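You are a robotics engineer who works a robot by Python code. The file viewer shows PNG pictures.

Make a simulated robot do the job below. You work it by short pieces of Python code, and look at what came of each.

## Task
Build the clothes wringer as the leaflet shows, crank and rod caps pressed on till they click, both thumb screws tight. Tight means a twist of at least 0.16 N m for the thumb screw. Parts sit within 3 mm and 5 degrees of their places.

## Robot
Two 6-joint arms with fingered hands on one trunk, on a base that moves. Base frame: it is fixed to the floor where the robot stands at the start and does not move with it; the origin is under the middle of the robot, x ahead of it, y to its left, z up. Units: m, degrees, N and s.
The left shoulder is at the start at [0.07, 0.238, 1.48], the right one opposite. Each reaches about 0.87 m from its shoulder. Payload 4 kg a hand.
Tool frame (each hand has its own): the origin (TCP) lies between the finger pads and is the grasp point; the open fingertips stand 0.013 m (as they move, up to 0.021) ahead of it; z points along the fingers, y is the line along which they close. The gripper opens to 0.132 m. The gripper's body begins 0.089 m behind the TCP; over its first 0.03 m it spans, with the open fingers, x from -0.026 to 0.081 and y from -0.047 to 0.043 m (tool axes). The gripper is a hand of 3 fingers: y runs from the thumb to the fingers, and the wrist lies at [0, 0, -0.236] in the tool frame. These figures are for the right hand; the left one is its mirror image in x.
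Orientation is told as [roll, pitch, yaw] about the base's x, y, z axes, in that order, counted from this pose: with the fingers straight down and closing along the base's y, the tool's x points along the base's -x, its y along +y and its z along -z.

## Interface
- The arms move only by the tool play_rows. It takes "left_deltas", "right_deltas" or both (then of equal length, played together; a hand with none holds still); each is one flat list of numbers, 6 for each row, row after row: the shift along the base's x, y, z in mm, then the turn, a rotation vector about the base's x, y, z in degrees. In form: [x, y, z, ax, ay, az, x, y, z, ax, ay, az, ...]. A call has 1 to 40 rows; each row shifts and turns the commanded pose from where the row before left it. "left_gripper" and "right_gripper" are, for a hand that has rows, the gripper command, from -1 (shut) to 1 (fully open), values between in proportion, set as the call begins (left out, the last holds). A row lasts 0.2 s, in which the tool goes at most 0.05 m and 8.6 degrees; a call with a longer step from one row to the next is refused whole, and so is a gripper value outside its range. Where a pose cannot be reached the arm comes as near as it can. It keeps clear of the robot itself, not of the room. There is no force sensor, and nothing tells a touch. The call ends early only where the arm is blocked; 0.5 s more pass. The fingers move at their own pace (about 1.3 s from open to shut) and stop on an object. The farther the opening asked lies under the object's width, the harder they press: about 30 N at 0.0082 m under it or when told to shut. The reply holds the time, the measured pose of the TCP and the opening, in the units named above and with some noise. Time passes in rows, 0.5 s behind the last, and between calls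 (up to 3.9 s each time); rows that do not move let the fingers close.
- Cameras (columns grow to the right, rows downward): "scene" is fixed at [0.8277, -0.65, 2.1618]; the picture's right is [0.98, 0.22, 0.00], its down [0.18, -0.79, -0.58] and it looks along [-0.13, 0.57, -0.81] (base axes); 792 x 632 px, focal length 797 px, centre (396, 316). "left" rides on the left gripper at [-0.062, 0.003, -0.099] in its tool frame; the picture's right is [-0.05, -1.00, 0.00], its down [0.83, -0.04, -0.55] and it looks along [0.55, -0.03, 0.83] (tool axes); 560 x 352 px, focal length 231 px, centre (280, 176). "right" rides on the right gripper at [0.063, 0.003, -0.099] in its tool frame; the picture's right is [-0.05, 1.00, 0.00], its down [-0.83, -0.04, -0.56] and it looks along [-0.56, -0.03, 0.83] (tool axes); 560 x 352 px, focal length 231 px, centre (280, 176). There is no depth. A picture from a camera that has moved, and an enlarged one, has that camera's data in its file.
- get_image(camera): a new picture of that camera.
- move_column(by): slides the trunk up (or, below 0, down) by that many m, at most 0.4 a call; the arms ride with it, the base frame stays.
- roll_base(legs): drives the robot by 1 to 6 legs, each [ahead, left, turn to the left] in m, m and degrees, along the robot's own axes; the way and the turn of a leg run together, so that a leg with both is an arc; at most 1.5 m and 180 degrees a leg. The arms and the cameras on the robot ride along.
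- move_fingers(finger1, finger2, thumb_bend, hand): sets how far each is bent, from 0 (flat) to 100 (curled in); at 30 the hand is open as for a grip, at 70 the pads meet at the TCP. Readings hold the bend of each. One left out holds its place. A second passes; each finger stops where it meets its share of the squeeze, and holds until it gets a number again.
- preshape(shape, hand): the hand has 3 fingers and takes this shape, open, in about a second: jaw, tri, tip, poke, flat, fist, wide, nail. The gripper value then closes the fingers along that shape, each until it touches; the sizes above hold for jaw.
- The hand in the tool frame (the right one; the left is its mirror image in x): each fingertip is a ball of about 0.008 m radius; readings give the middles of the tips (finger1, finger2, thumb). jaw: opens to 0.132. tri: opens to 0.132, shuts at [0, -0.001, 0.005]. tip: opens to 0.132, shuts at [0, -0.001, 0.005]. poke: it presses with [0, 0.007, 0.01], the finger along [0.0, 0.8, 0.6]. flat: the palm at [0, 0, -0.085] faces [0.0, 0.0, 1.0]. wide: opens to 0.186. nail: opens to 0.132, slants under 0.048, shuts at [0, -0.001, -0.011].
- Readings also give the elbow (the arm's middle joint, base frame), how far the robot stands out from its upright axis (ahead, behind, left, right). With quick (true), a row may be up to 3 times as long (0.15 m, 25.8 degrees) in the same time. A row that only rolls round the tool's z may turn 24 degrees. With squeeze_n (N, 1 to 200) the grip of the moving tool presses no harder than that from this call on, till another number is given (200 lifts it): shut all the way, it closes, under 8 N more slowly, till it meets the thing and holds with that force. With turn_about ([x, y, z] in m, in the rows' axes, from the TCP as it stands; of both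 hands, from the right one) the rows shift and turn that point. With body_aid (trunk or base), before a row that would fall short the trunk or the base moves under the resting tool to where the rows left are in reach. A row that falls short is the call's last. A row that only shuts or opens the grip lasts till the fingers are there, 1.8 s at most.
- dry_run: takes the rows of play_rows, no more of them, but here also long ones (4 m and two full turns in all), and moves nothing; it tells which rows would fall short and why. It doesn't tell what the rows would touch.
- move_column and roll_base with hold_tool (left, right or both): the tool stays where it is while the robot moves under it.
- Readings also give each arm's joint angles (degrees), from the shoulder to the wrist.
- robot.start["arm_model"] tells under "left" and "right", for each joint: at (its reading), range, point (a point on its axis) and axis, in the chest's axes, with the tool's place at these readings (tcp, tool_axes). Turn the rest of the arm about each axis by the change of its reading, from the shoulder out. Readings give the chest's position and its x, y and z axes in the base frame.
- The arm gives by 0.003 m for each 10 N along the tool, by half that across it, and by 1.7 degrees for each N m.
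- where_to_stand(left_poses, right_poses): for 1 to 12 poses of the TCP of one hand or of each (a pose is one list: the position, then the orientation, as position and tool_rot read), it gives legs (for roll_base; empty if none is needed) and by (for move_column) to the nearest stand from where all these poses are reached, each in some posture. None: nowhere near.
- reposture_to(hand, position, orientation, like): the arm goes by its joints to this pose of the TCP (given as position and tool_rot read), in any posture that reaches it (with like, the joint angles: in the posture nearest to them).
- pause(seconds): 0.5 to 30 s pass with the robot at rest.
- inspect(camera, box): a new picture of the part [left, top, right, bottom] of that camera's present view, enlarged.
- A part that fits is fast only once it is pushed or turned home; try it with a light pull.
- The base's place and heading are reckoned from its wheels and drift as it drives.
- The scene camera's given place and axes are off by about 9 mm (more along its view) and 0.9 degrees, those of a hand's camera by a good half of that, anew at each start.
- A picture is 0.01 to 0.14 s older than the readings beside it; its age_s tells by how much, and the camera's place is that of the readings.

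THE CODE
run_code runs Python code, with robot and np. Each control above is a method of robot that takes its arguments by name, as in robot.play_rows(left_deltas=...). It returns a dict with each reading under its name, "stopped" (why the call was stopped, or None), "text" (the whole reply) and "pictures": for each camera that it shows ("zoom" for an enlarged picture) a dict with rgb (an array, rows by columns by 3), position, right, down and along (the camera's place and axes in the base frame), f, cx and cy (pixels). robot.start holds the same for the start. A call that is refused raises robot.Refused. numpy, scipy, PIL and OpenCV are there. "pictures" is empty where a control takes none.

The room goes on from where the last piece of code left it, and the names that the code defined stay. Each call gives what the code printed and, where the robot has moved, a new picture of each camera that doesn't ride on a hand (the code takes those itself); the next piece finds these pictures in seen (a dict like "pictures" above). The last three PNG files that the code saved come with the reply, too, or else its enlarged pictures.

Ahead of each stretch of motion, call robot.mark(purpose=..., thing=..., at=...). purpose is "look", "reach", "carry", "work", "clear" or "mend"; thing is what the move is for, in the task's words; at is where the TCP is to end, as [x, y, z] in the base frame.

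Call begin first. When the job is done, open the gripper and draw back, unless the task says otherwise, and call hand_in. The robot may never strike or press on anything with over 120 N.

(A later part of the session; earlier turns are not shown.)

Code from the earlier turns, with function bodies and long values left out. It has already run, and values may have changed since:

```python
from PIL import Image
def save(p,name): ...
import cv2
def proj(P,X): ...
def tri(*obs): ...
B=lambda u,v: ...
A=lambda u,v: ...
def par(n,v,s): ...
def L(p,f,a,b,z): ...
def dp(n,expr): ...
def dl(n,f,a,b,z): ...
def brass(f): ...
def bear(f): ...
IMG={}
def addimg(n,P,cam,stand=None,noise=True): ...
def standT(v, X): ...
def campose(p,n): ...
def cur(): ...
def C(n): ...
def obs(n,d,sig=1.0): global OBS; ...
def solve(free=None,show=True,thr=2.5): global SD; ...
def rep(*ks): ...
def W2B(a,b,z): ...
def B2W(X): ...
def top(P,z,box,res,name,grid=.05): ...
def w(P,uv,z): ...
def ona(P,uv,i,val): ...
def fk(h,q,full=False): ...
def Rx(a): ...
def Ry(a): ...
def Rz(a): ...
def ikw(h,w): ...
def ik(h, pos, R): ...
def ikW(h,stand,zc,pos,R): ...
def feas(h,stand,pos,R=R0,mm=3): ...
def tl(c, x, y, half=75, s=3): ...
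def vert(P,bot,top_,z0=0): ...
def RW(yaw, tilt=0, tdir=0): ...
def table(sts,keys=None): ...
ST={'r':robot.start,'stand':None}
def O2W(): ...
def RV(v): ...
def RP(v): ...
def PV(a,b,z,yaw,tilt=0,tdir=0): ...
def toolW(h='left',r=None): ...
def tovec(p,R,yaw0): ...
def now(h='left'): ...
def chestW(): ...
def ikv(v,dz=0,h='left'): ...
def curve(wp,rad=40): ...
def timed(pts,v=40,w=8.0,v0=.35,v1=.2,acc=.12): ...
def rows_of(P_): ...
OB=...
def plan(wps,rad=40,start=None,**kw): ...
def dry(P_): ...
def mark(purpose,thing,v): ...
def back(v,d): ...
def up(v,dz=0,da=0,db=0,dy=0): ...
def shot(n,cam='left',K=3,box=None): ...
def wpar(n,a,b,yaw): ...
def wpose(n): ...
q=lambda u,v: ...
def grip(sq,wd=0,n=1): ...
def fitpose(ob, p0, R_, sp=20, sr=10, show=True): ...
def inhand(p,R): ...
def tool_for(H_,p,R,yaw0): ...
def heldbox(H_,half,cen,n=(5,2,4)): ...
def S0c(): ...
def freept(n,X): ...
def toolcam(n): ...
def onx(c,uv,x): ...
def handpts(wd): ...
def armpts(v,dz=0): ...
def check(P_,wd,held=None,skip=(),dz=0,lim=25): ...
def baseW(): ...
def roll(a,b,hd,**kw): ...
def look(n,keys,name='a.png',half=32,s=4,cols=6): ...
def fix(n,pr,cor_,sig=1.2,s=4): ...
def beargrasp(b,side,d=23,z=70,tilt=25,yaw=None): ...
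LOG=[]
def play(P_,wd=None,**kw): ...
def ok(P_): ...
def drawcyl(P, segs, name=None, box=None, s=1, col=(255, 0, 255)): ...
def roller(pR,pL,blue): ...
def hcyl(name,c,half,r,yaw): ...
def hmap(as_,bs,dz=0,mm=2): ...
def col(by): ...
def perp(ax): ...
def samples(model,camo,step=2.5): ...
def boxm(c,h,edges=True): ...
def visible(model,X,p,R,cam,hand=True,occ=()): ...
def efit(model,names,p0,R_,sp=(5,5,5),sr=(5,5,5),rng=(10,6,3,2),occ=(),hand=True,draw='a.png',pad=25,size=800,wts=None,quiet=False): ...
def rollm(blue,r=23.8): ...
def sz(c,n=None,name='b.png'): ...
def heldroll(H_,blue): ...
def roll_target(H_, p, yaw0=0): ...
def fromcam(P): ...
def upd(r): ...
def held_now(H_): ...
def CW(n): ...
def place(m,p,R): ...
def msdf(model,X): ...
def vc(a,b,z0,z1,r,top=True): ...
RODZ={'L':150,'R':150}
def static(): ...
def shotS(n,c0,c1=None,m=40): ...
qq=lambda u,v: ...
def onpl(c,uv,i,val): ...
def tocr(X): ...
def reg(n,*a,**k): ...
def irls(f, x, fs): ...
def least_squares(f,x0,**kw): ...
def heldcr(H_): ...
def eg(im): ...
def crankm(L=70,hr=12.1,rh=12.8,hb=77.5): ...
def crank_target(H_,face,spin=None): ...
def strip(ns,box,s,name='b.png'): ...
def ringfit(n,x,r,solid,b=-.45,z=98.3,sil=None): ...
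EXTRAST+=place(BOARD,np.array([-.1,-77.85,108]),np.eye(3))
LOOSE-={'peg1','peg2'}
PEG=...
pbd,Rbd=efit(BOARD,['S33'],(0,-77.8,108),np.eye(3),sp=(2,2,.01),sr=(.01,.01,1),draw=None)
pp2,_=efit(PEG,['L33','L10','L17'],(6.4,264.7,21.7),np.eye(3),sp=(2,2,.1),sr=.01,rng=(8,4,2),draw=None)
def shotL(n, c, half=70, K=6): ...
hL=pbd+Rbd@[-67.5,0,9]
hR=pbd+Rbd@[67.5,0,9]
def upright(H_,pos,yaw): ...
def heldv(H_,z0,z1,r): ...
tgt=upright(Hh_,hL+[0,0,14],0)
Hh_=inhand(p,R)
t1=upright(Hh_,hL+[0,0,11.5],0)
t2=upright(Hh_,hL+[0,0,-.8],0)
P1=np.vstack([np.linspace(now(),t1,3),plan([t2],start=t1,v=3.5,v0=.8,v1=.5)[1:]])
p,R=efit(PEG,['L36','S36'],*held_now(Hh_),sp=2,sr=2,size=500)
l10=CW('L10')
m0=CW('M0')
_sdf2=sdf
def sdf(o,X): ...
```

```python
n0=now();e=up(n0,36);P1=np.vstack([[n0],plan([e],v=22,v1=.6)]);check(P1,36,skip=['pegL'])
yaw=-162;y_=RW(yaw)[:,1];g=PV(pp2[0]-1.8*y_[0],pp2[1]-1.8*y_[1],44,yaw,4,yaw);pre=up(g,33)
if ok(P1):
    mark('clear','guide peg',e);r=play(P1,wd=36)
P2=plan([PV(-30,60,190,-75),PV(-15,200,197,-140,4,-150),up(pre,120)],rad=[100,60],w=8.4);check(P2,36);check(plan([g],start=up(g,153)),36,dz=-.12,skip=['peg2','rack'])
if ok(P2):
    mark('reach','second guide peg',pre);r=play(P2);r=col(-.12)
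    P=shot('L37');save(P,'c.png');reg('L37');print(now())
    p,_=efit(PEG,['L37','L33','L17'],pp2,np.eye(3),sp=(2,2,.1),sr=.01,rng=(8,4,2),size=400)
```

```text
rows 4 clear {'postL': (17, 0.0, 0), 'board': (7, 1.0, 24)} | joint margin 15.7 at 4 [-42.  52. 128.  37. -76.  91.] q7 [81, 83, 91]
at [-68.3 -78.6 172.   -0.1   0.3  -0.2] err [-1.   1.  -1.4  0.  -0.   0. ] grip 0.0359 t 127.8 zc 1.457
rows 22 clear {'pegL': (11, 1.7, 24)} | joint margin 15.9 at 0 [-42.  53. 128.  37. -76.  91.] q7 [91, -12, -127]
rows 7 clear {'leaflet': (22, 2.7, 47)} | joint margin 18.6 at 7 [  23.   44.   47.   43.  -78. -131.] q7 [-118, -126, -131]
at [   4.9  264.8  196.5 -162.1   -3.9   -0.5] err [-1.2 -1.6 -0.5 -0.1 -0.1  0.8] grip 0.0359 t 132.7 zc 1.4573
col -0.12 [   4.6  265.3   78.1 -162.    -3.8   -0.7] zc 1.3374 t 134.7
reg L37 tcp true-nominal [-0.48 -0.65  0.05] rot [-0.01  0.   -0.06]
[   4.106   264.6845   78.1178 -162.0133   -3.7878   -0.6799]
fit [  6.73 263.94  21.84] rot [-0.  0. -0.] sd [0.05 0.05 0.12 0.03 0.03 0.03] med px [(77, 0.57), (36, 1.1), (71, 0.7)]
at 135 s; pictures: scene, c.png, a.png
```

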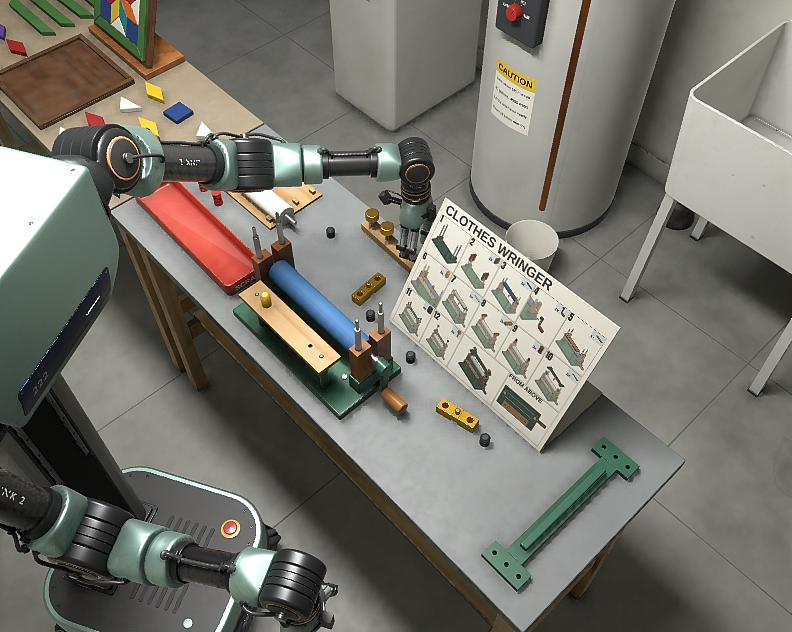

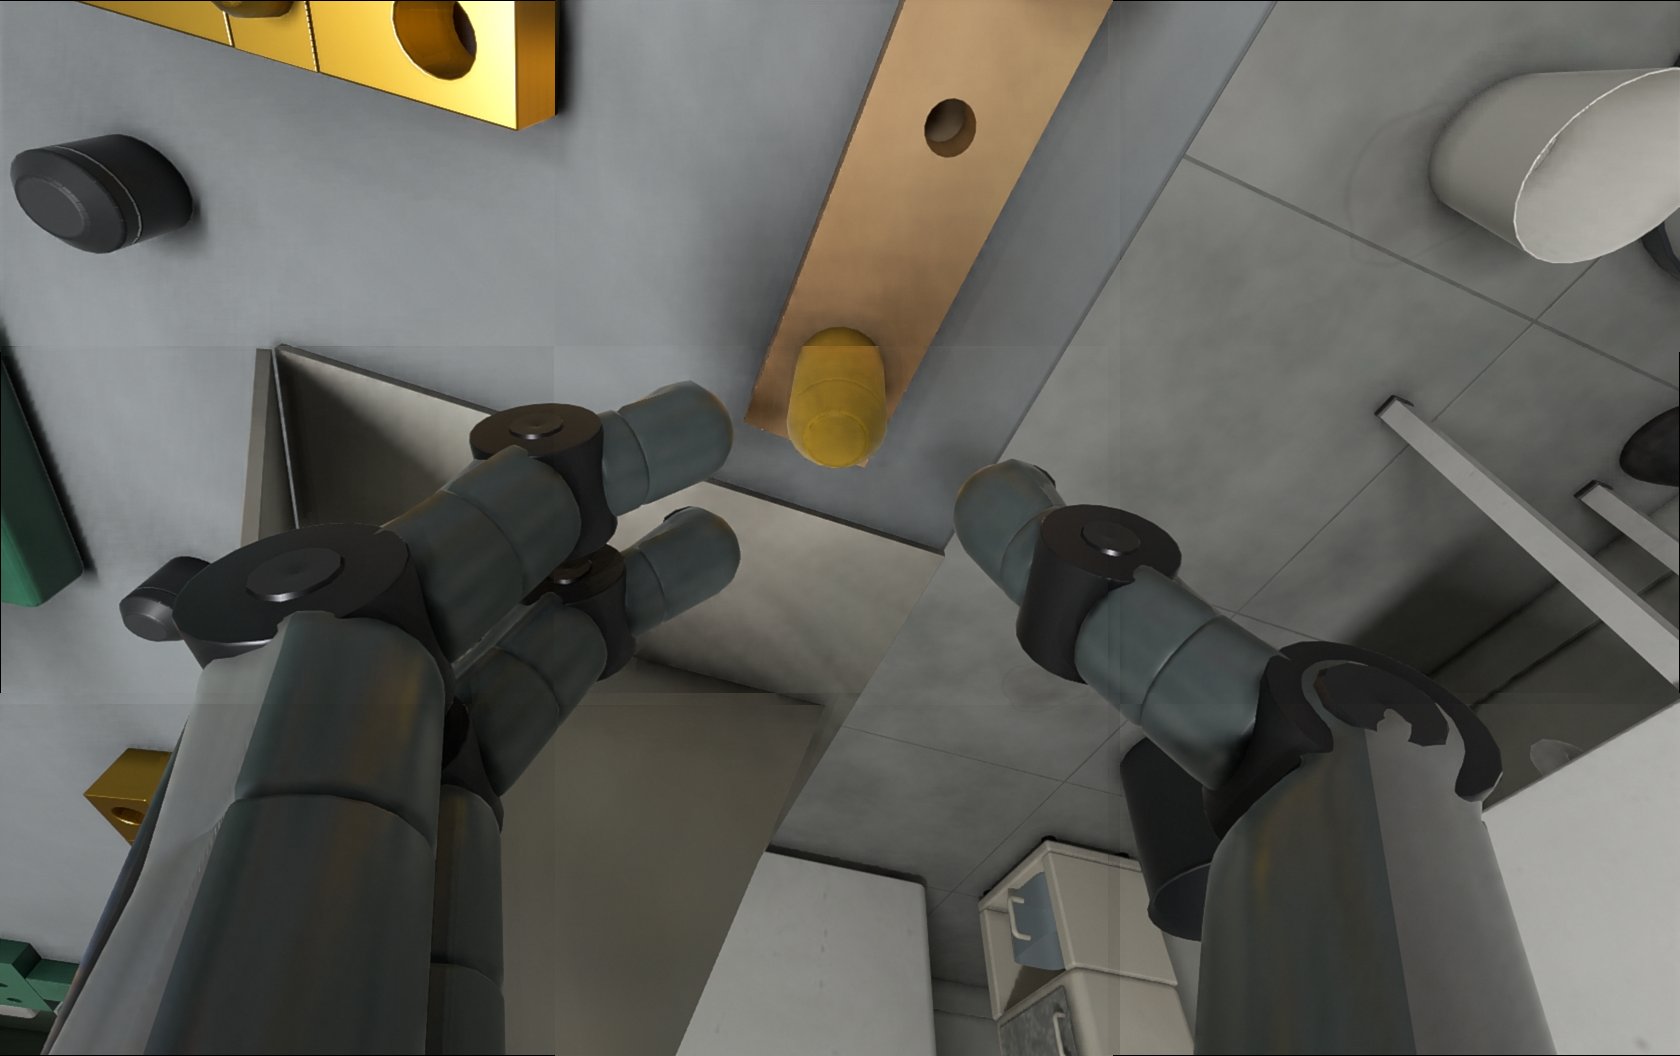

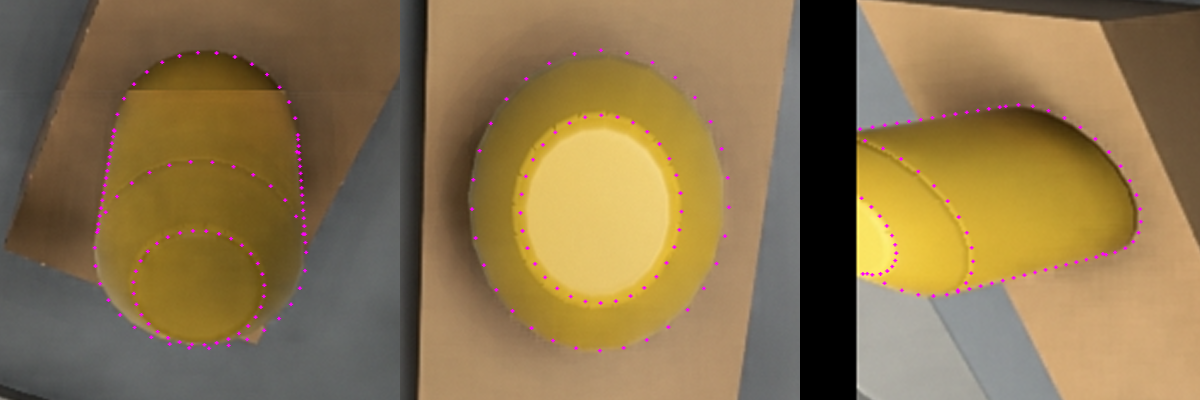

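```python
pp2=p;g=PV(pp2[0]-1.8*y_[0]-.3,pp2[1]-1.8*y_[1],44.5,yaw,4,yaw);P1=plan([up(g,22),g],rad=10,v=14,v1=.15)
mark('reach','second guide peg',g);r=play(P1);r=grip(10)
P=shot('L38');reg('L38',place(PEG,pp2,np.eye(3)))
p,R=efit(PEG,['L38'],pp2,np.eye(3),sp=(2,2,.2),sr=2,size=400,draw='b.png');Hh_=inhand(p,R);print(Hh_[0],Hh_[1][:,2]);del OB['peg2']
tgt=upright(Hh_,hR+[0,0,14],-72);mark('carry','second guide peg',tgt);r=col(.11)
P1=plan([PV(0,130,182,-130,4,-130),up(tgt,26,-5,15),tgt],rad=[80,22],v=38,w=8.4);check(P1,14,heldv(Hh_,-9,32,10))
if ok(P1):
    r=play(P1);P=shot('L39');z=sz(hR+[0,0,15],'S39',None)
    reg('L39',place(PEG,*held_now(Hh_)),'c.png')
    p,R=efit(PEG,['L39','S39'],*held_now(Hh_),sp=(2,2,.5),sr=2,size=500);print(inhand(p,R)[0],R[:,2],hR)
```

```text
at [   6.4  265.8   43.9 -162.    -3.7   -1.3] err [ 0.5  0.2 -0.6  0.   0.1 -0. ] grip 0.0359 t 136.8 zc 1.3374
grip 0.0102 [67.0, 68.0, 66.0] [[-0.0126, 0.012, 0.0057], [0.0127, 0.0119, 0.0054], [-0.0003, -0.0155, 0.0036]] t 138.3 [   6.2  265.3   44.1 -162.    -3.8   -1.2]
reg L38 tcp true-nominal [-0.21 -0.6  -0.32] rot [-0.01  0.   -0.05]
fit [  7.05 264.88  21.63] rot [ 0.03 -0.24  0.11] sd [0.23 0.2  0.41 0.41 0.46 6.66] med px [(48, 0.38)]
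[-0.4123  0.1694 22.1313] [ 0.0647 -0.001  -0.9979]
col 0.11 [   6.1  265.9  155.  -162.1   -3.8   -1.3] zc 1.4467 t 140.2
rows 14 clear {'leaflet': (25, 0.0, 47), 'blue': (23, 9.3, 49), 'board': (1, 14.0, 49), 'postR': (15, 14.0, 49)} | joint margin 10.3 at 12 [ -12.   16.  118.   12. -105.   -7.] q7 [-130, -39, -8]
at [ 69.6 -78.9 151.6 -72.2   1.3  -3.7] err [ 2.4 -0.1 -1.6 -0.2  0.1 -0.2] grip 0.0091 t 144.2 zc 1.4478
reg L39 tcp true-nominal [-0.06 -0.64 -0.67] rot [ 0.05 -0.04 -0.02]
fit [ 69.46 -77.68 128.28] rot [0.32 0.55 1.21] sd [0.2  0.19 0.29 0.31 0.36 5.91] med px [(52, 0.42), (38, 0.4)]
[ 0.2386  0.4975 22.6792] [ 0.011  -0.0102  0.9999] [ 67.0166 -77.7865 117.0114]
at 144 s; pictures: scene, b.png, c.png, a.png
```

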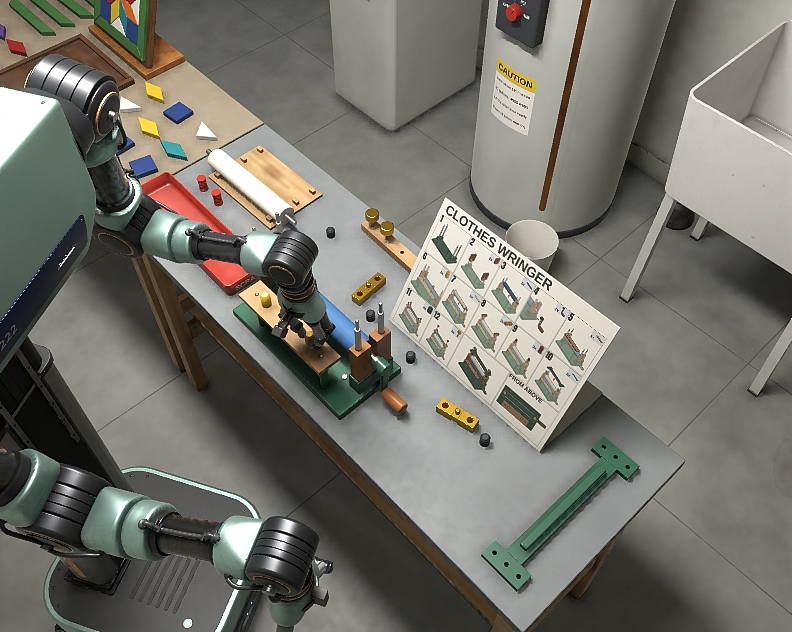

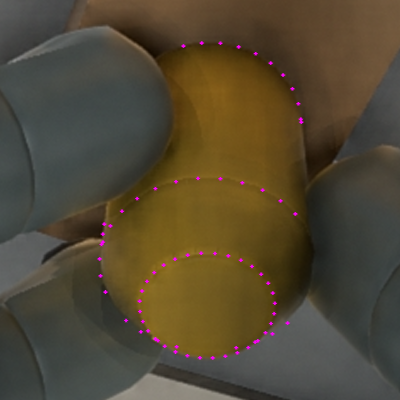

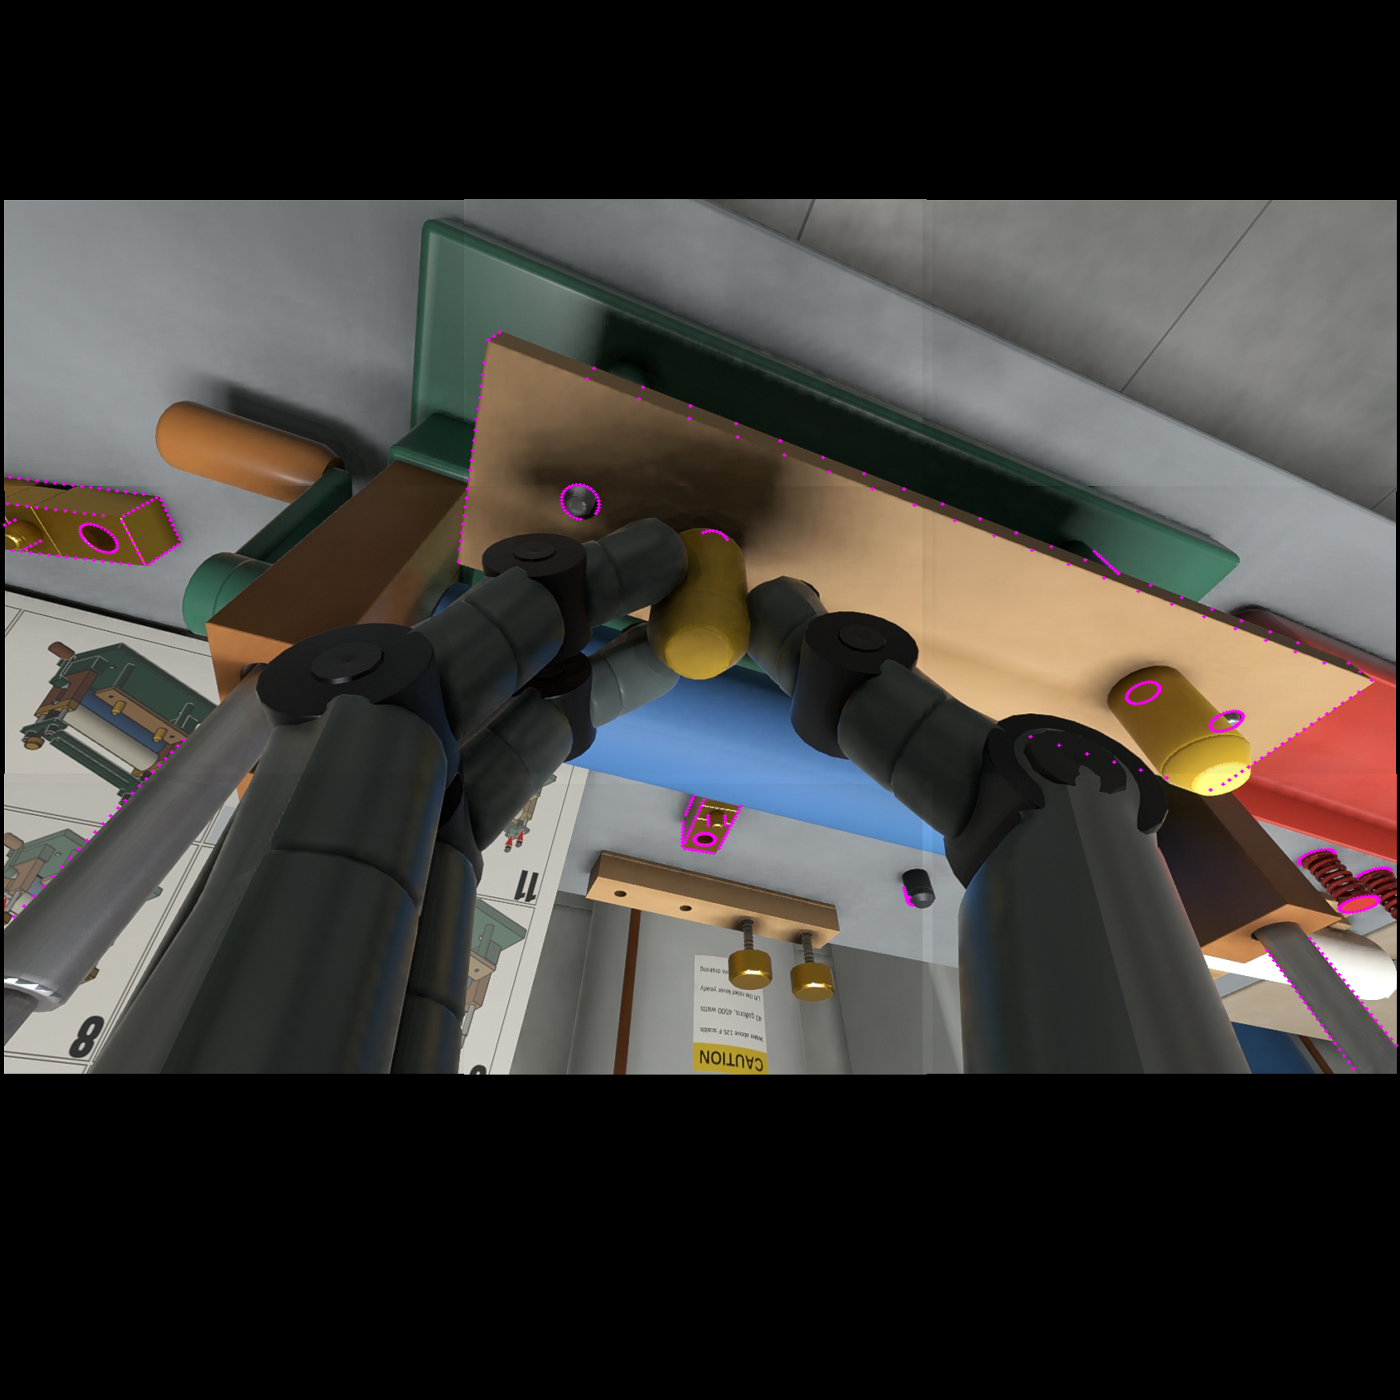

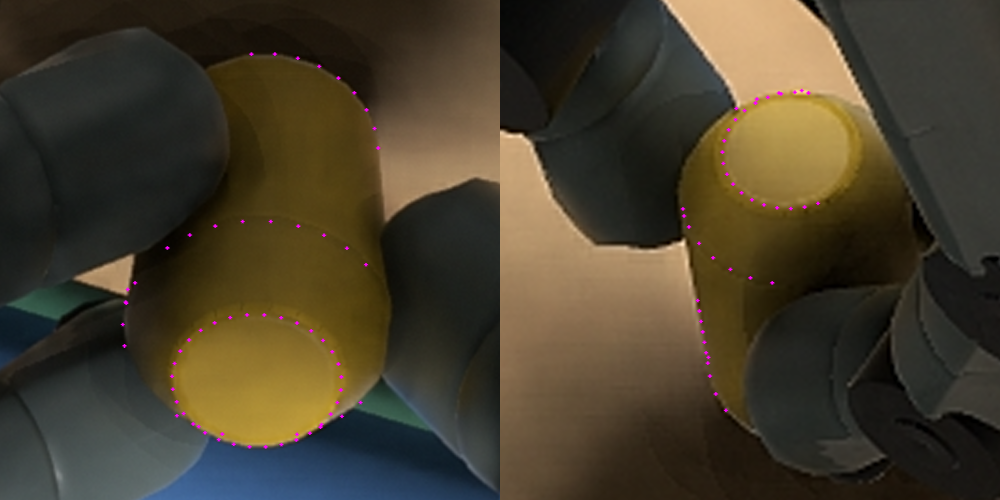

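```python
import inspect as _i
print(now(), p, hR)
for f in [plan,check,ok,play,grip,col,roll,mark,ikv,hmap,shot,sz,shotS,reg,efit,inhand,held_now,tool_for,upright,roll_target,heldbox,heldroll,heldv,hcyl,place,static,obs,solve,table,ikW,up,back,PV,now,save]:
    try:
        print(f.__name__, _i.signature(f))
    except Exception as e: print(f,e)
print(OB.keys()); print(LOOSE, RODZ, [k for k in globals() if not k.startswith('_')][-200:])
```

```text
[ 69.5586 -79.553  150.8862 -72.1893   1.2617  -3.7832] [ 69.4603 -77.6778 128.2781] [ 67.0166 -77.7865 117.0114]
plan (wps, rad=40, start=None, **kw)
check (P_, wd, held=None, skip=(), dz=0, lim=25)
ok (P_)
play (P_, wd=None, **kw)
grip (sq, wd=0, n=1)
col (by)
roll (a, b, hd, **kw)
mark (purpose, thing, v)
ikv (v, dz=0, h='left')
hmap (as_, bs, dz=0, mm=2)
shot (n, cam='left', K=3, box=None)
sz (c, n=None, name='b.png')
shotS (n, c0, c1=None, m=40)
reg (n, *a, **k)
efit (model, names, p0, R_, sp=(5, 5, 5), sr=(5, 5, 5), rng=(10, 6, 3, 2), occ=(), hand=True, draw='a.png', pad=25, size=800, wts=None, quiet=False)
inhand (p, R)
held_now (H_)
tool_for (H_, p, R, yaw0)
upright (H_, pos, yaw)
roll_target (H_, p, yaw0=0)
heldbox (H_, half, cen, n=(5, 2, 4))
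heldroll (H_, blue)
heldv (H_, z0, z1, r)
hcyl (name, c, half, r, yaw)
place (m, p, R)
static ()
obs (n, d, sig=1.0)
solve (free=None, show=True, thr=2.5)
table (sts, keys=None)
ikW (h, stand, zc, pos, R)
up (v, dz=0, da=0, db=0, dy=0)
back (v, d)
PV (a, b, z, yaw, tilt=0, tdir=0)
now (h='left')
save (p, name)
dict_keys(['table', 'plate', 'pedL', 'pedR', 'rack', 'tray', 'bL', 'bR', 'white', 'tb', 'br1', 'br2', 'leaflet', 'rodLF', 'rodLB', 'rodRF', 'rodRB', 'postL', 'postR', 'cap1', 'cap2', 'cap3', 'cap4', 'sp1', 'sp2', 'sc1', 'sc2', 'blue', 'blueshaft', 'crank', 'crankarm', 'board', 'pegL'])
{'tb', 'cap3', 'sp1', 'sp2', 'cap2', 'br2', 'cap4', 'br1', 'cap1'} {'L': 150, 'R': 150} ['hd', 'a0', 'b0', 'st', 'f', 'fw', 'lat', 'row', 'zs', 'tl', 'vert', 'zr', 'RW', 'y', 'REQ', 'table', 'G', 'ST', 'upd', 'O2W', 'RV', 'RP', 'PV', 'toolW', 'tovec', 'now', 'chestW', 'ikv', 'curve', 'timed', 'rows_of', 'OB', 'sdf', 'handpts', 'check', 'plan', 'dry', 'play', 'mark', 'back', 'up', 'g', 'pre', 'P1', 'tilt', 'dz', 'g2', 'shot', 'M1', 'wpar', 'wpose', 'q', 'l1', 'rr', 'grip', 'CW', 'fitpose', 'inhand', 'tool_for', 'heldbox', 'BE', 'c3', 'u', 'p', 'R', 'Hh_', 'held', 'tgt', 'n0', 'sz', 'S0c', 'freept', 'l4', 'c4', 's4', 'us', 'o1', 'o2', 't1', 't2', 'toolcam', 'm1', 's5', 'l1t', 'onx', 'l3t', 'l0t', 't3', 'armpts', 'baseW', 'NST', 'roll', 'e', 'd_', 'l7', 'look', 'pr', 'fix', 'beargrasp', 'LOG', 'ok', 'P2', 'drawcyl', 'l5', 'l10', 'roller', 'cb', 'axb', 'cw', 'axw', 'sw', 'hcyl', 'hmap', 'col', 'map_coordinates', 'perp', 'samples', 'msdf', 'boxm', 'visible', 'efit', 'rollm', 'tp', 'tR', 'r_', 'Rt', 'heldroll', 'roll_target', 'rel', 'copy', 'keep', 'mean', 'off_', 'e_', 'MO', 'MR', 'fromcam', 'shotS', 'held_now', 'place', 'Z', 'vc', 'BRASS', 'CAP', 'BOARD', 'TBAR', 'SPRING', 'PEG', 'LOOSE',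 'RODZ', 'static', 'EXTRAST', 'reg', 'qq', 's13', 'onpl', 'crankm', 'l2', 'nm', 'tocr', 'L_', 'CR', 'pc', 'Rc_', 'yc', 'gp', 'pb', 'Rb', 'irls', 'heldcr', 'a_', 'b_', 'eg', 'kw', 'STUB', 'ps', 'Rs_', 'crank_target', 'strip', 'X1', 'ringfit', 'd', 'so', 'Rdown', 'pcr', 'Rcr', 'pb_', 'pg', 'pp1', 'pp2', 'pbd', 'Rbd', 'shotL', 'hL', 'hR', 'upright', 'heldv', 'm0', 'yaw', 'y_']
at 144 s; pictures: none, as the robot has not moved
```

```python
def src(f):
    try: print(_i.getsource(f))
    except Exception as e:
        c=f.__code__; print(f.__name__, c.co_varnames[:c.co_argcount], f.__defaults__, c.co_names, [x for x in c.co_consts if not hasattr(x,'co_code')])
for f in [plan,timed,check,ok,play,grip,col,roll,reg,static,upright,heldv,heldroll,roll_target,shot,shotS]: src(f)
print(OB); print(PEG); print(EXTRAST)
```

```text
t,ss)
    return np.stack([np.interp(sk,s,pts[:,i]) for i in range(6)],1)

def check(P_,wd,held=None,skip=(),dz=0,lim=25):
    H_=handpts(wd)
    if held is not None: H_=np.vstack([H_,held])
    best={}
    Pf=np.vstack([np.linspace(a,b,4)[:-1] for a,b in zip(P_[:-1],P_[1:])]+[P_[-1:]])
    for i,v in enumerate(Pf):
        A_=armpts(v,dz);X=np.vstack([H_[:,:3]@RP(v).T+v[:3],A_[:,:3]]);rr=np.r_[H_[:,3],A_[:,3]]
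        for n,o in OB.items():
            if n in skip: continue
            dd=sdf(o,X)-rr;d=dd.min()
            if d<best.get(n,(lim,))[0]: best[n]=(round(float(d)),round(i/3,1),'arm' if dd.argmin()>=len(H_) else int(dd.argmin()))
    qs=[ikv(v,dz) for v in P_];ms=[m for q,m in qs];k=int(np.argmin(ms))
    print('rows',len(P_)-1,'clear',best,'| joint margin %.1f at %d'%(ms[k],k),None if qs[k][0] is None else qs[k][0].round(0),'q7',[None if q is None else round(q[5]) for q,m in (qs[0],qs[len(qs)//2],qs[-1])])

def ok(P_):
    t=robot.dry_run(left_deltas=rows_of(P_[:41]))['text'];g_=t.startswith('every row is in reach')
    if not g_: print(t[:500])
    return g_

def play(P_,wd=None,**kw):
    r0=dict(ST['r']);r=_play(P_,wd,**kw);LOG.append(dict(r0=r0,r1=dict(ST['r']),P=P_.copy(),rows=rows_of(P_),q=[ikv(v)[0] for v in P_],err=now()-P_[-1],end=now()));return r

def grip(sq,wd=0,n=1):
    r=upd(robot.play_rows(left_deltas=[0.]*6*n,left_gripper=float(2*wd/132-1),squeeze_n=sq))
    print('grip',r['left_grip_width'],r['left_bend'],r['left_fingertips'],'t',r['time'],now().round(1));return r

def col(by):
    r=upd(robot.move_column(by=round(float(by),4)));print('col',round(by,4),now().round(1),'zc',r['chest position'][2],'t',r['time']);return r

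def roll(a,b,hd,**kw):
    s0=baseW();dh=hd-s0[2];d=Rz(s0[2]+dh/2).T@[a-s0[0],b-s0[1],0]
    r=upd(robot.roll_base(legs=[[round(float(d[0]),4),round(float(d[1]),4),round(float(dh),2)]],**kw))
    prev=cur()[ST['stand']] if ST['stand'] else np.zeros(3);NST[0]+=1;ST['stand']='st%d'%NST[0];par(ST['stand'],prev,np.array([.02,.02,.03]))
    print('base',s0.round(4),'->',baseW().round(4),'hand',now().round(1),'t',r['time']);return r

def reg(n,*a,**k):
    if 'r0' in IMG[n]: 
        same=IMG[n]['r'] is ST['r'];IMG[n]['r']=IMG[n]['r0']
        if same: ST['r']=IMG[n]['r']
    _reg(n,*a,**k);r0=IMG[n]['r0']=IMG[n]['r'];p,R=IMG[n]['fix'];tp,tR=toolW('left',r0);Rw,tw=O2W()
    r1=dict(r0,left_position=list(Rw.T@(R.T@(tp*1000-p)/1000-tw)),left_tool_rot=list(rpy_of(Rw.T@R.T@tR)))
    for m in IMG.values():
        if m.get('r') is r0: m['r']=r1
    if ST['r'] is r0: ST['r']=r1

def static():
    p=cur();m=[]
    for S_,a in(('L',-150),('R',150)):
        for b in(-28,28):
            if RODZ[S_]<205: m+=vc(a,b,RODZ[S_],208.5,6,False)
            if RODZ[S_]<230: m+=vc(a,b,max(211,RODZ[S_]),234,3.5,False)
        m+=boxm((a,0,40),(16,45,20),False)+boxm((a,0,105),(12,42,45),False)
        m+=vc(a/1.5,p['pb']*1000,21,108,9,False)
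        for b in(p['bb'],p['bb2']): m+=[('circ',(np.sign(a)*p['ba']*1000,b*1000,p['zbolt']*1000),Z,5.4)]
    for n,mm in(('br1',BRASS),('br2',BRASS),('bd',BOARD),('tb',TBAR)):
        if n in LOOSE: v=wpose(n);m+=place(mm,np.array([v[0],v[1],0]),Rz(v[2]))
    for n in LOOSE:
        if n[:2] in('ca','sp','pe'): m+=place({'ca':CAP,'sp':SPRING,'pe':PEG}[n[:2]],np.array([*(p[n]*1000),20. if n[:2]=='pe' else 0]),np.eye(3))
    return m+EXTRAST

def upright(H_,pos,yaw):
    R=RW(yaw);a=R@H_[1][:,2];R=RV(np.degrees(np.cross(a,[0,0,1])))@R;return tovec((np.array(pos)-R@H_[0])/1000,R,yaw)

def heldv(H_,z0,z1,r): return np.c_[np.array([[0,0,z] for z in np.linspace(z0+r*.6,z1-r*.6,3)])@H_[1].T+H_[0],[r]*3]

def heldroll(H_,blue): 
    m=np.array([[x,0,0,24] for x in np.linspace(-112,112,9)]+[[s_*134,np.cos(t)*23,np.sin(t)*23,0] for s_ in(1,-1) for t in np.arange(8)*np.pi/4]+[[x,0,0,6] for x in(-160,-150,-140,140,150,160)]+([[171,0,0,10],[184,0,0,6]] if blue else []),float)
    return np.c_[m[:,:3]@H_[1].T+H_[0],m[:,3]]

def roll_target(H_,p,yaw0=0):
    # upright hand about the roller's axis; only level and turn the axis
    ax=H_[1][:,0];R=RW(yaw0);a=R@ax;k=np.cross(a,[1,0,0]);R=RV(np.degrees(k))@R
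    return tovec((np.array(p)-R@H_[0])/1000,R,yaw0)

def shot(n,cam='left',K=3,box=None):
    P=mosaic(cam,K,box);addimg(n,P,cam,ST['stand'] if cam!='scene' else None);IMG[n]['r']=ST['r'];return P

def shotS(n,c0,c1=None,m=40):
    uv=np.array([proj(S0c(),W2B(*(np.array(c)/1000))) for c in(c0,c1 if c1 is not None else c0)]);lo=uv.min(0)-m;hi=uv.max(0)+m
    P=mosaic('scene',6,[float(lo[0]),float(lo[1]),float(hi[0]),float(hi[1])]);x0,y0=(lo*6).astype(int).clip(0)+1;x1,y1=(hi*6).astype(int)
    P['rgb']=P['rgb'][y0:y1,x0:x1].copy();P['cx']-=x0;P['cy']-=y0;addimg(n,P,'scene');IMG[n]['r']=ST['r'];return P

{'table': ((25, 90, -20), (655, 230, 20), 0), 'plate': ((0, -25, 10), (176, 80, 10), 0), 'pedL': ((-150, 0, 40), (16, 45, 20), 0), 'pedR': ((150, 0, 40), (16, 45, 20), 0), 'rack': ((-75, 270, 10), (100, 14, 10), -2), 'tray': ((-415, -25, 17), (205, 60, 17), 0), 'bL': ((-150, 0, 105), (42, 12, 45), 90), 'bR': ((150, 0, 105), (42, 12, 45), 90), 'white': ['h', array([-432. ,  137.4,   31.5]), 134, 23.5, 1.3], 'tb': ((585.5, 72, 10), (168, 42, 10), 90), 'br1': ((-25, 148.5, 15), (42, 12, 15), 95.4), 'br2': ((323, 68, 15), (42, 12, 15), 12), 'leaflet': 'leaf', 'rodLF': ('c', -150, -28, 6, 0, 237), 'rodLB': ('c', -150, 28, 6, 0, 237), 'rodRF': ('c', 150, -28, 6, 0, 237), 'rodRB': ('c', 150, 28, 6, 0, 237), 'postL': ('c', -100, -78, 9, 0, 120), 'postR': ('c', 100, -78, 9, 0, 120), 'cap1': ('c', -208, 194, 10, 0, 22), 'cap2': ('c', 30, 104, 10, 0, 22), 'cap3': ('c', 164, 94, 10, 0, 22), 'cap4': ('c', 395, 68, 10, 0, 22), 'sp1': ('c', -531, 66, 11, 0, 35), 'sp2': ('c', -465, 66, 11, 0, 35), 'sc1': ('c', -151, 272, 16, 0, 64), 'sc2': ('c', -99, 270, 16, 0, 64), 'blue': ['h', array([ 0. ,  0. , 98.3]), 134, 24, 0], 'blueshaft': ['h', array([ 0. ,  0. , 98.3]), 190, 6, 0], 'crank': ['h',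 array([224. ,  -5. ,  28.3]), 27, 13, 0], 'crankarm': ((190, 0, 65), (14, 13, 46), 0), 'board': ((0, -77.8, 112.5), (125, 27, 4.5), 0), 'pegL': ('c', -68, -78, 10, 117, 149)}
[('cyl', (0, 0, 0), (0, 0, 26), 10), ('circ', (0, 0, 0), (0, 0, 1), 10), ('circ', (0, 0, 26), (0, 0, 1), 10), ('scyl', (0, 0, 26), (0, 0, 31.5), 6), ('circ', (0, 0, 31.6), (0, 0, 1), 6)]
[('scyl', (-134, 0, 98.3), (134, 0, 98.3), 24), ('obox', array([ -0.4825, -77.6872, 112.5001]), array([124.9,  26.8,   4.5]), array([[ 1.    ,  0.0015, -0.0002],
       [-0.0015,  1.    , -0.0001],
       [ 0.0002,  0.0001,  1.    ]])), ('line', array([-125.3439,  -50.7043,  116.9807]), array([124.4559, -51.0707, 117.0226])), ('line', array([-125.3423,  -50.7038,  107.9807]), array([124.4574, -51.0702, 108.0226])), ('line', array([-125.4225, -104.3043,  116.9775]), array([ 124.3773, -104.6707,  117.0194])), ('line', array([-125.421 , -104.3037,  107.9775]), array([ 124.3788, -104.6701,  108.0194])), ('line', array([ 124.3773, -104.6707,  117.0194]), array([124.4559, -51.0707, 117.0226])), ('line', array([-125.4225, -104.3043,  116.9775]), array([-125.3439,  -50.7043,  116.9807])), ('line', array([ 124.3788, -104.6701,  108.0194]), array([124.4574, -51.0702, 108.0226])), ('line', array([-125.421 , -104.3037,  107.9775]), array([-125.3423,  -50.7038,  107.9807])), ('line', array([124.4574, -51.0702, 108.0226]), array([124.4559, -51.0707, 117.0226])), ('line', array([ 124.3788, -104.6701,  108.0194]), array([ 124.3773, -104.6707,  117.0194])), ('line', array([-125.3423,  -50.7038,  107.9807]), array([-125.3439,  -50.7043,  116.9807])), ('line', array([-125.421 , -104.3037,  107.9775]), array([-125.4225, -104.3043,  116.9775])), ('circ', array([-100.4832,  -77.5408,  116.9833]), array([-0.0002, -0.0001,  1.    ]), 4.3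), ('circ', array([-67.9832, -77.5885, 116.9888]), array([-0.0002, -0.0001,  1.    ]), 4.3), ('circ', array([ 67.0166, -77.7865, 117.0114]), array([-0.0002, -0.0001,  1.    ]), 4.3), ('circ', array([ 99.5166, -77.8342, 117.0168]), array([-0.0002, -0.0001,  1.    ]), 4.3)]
at 144 s; pictures: none, as the robot has not moved
```

```python
Hh_=inhand(p,R)
t1=upright(Hh_,hR+[0,0,11.0],-72);t2=upright(Hh_,hR+[0,0,-.8],-72)
print(t1,t2)
P=np.vstack([np.linspace(now(),t1,3),plan([t2],start=t1,v=3.5,v0=.8,v1=.5)[1:]]);print(P.round(1))
if ok(P):
    mark('carry','second guide peg',t2);play(P)
    shot('L40');shotS('S40',(67,-78,130),m=30)
    reg('L40',place(PEG,hR,np.eye(3)),draw=None)
    p,R=efit(PEG,['L40','S40'],*held_now(Hh_),sp=(3,3,3),sr=(3,3,.1),rng=(4,3,2),size=600);print(p,R[:,2])
```

```text
[ 66.8699 -79.4316 150.6371 -72.       0.6388  -3.1972] [ 66.8699 -79.4316 138.8371 -72.       0.6388  -3.1972]
[[ 69.6 -79.6 150.9 -72.2   1.3  -3.8]
 [ 68.2 -79.5 150.8 -72.1   1.   -3.5]
 [ 66.9 -79.4 150.6 -72.    0.6  -3.2]
 [ 66.9 -79.4 148.  -72.    0.6  -3.2]
 [ 66.9 -79.4 145.1 -72.    0.6  -3.2]
 [ 66.9 -79.4 142.6 -72.    0.6  -3.2]
 [ 66.9 -79.4 140.5 -72.    0.6  -3.2]
 [ 66.9 -79.4 138.8 -72.    0.6  -3.2]]
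at [ 66.7 -79.  141.5 -71.9   0.8  -3.2] err [-0.1  0.5  2.7  0.1  0.2  0. ] grip 0.0084 t 146.1 zc 1.4477
reg L40 tcp true-nominal [ 0.05 -0.19  0.29] rot [ 0.07 -0.08 -0.03]
fit [ 65.37 -77.23 120.28] rot [0.8  3.45 0.  ] sd [0.76 0.41 0.84 0.75 1.19 0.33] med px [(6, 0.15), (20, 0.93)]
[ 65.3722 -77.2287 120.276 ] [ 0.0616 -0.0146  0.998 ]
at 146 s; pictures: scene, a.png
```

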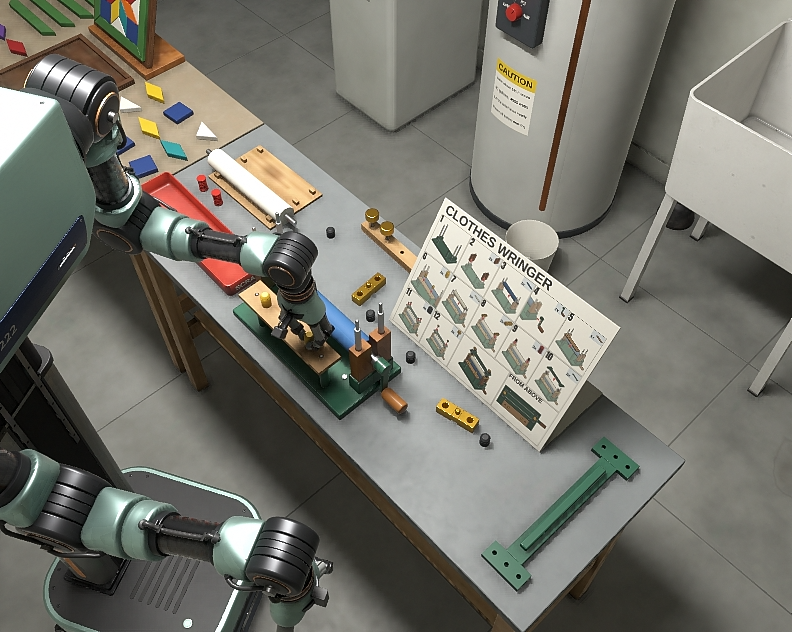

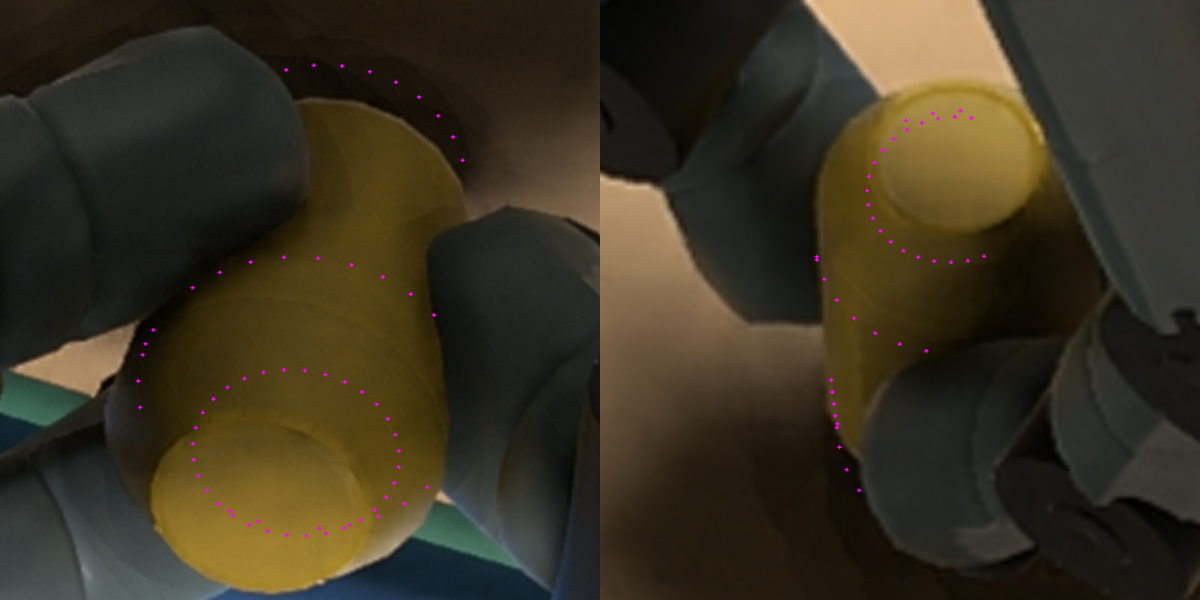

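```python
p0_,R0_=held_now(Hh_);print(p0_)
p,R=efit(PEG,['L40','S40'],p0_+[0,0,5],R0_,sp=(5,5,5),sr=(8,8,.1),rng=(12,8,5,3,2),size=700);print(p,R[:,2])
print(ST['r']['left_fingertips'],ST['r']['left_bend'],LOG[-1]['r0']['left_fingertips'],LOG[-1]['r0']['left_grip_width'])
save(IMG['L40'],'b.png') if False else None
sz((67,-78,125),name='b.png')
```

```text
[ 66.9051 -77.4841 119.1792]
fit [ 65.69 -77.91 126.47] rot [ 0.06  6.76 -0.  ] sd [0.3  0.17 0.22 0.34 0.56 0.33] med px [(45, 0.32), (39, 0.61)]
[ 65.6887 -77.9108 126.4657] [ 0.1192 -0.0017  0.9929]
[[-0.012, 0.0092, 0.0052], [0.0125, 0.0087, 0.0041], [-0.0006, -0.0116, 0.0034]] [69.0, 70.0, 67.0] [[-0.0126, 0.012, 0.0057], [0.0127, 0.0119, 0.0054], [-0.0001, -0.0153, 0.0044]] 0.0091
at 146 s; pictures: a.png, b.png
```

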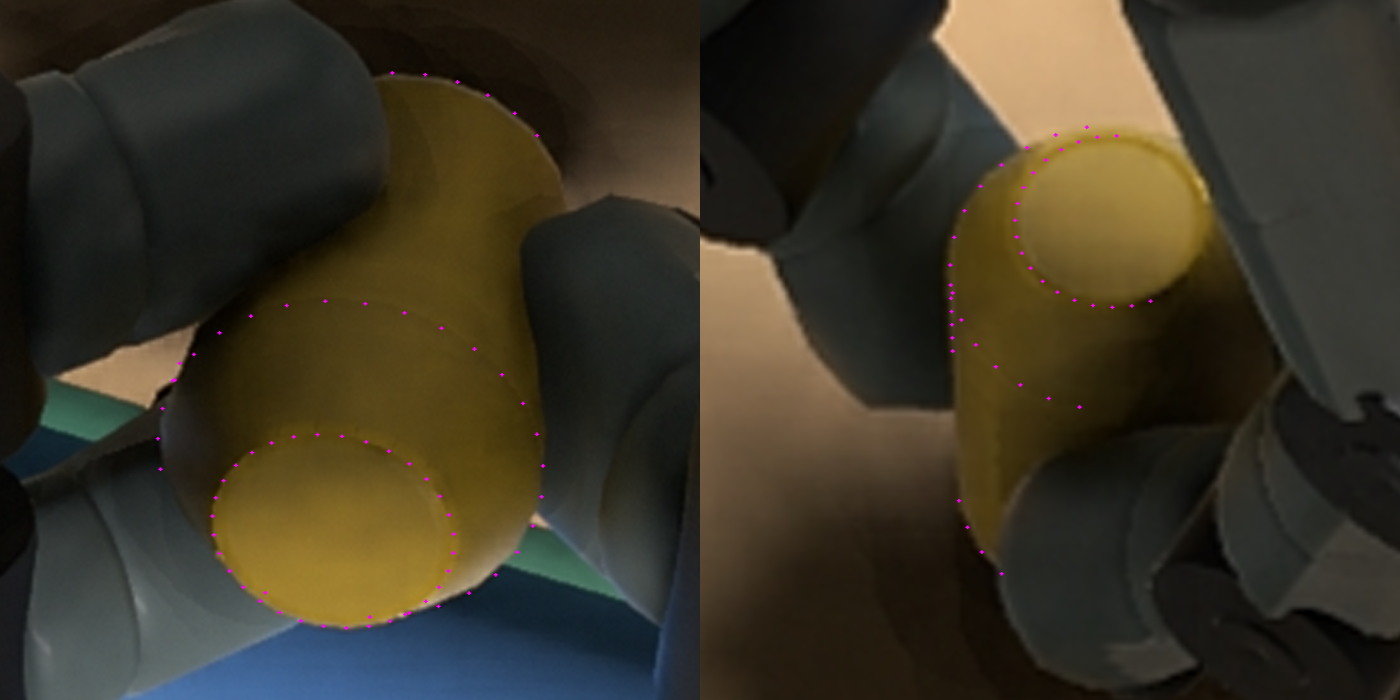

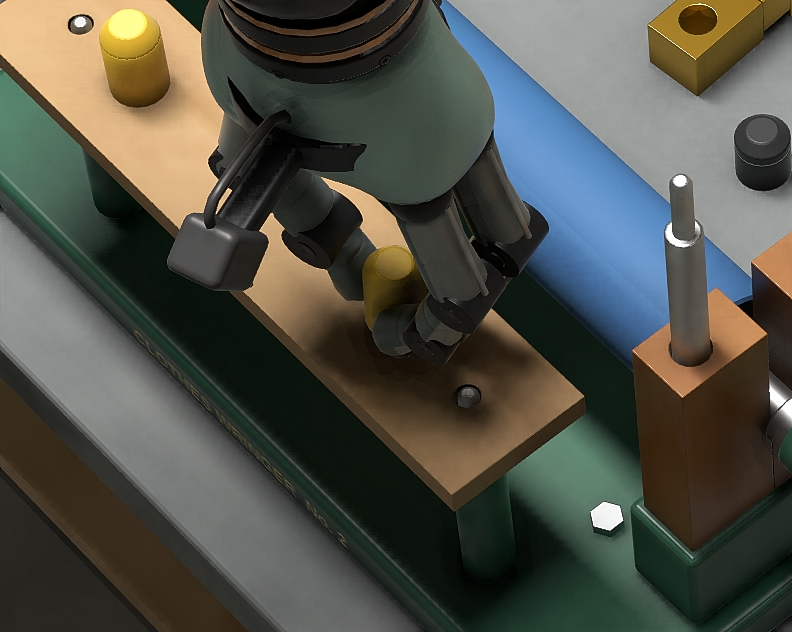

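```python
def ovl(names,model,cen,half,size=480,name='a.png',cols=4):
    tiles=[]
    for n in names:
        c=CW(n);cen_=np.array(cen,float)
        if (cen_-c['position'])@c['along']<10: continue
        uv0=proj(c,cen_[None])[0];hs=half*c['f']/((cen_-c['position'])@c['along']);k=size/(2*hs);M=np.array([[k,0,size/2-k*uv0[0]],[0,k,size/2-k*uv0[1]]])
        t=cv2.warpAffine(np.asarray(c['rgb']),M,(size,size),flags=cv2.INTER_CUBIC)
        X,_=samples(model,c['position'])
        for a in proj(c,X)@M[:,:2].T+M[:,2]:
            if abs(a).max()<5000: cv2.circle(t,(int(a[0]*16),int(a[1]*16)),16,(255,0,255),-1,cv2.LINE_AA,4)
        cv2.putText(t,n,(5,20),0,.6,(0,255,0),2);tiles.append(t)
    while len(tiles)%cols and len(tiles)>cols: tiles.append(np.zeros_like(tiles[0]))
    Image.fromarray(np.vstack([np.hstack(tiles[i:i+cols]) for i in range(0,len(tiles),cols)])).save(name)
ovl(['S34','S35','S36','L37','L38','L39','S39','S40'],[m for m in EXTRAST if m[0] in('circ','line')],(80,-78,117),35)
```

```text
at 146 s; pictures: a.png
```

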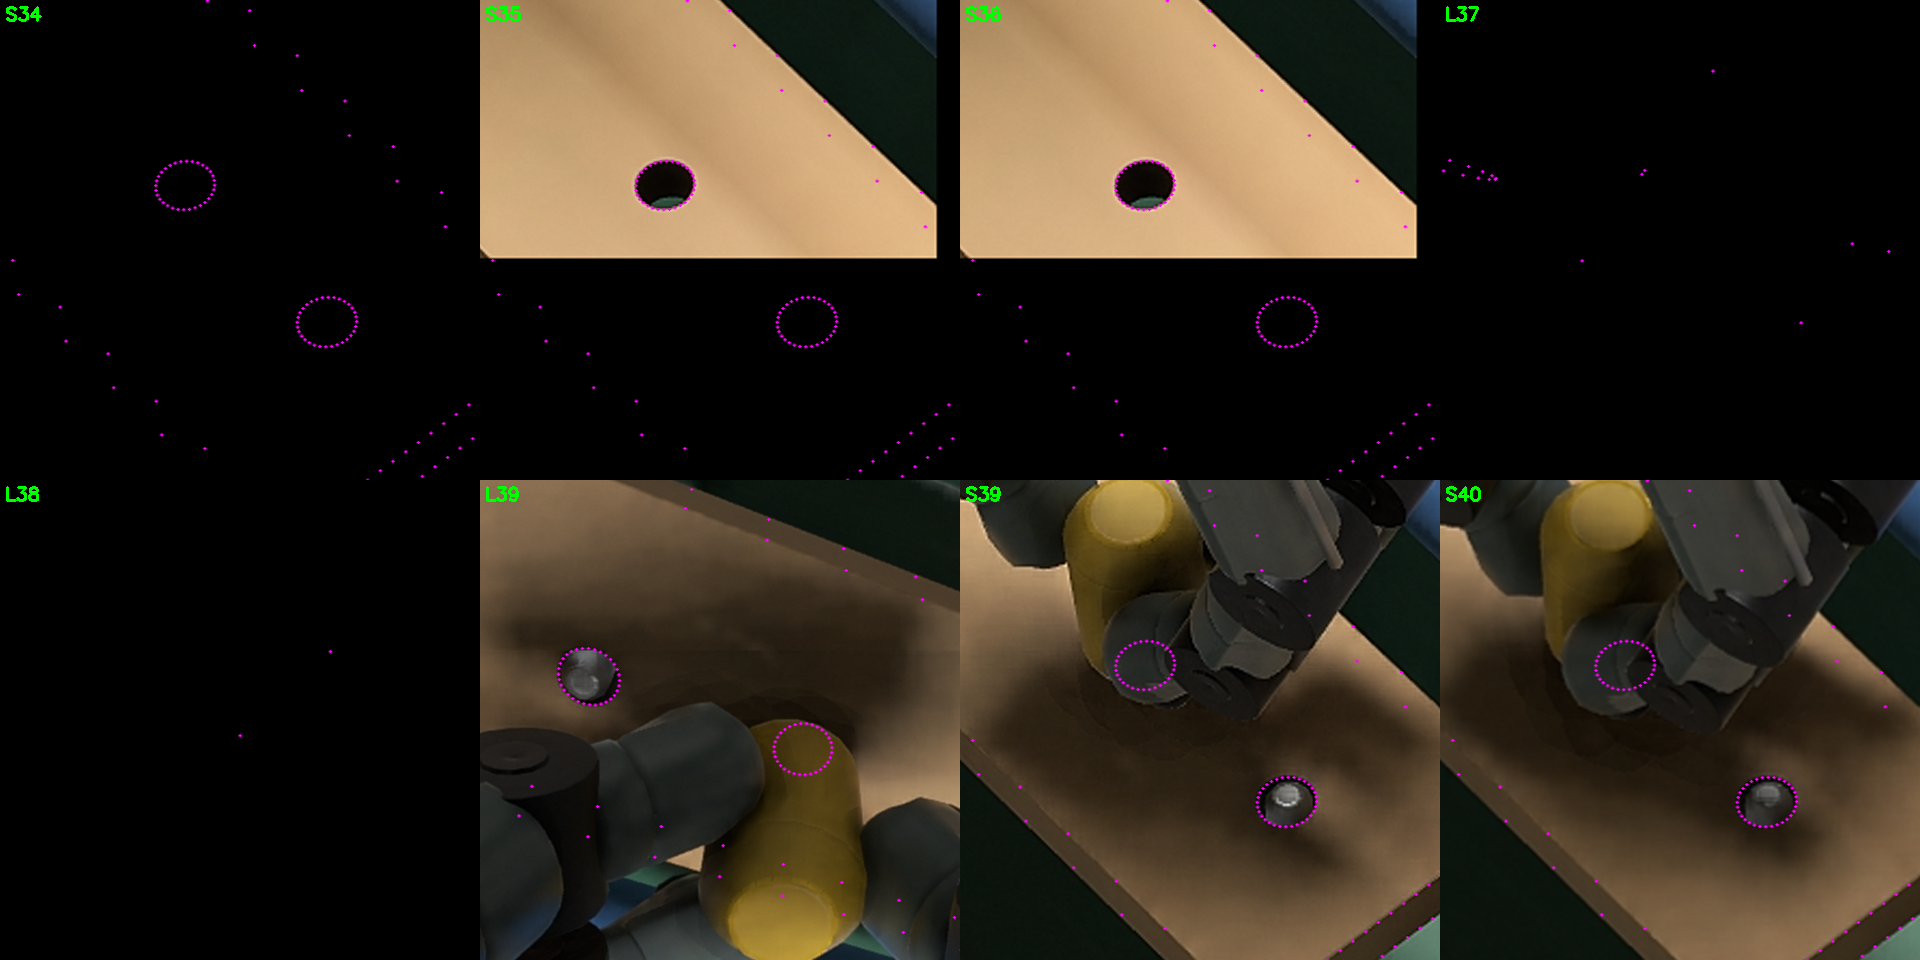

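```python
p40,R40=p.copy(),R.copy()
p39,R39=efit(PEG,['L39','S39'],[69.46,-77.68,128.28],RV(np.array([0,3.,0])),sp=(5,5,5),sr=(8,8,.1),rng=(8,5,3,2),size=600);print(p39,R39[:,2])
pa,Ra=efit(PEG,['L40'],p40,R40,sp=(5,5,5),sr=(8,8,.1),rng=(3,2),draw=None);print(pa,Ra[:,2])
for n in ['L39','L40']: print(n,IMG[n]['fix'][0])
PIN=[('cyl',(0,0,-9),(0,0,0),3.5),('circ',(0,0,-9),(0,0,1),3.5)]
ovl(['L35','S35','L36','S36'],place(PEG,hL,np.eye(3)),hL+[0,0,15],30,name='b.png')
```

```text
fit [ 69.39 -77.61 128.13] rot [ 0.55 -2.32 -0.  ] sd [0.2  0.16 0.25 0.31 0.37 0.33] med px [(51, 0.34), (37, 0.32)]
[ 69.3869 -77.6104 128.1326] [ 0.0118 -0.0096  0.9999]
fit [ 65.53 -77.69 126.09] rot [-0.16  0.16  0.  ] sd [0.31 0.25 0.42 0.47 0.6  0.33] med px [(46, 0.28)]
[ 65.5329 -77.6913 126.0939] [0.122  0.0011 0.9925]
L39 [-0.0843  0.4752  0.6488]
L40 [-0.2929 -0.0252 -0.2963]
at 146 s; pictures: a.png, b.png
```

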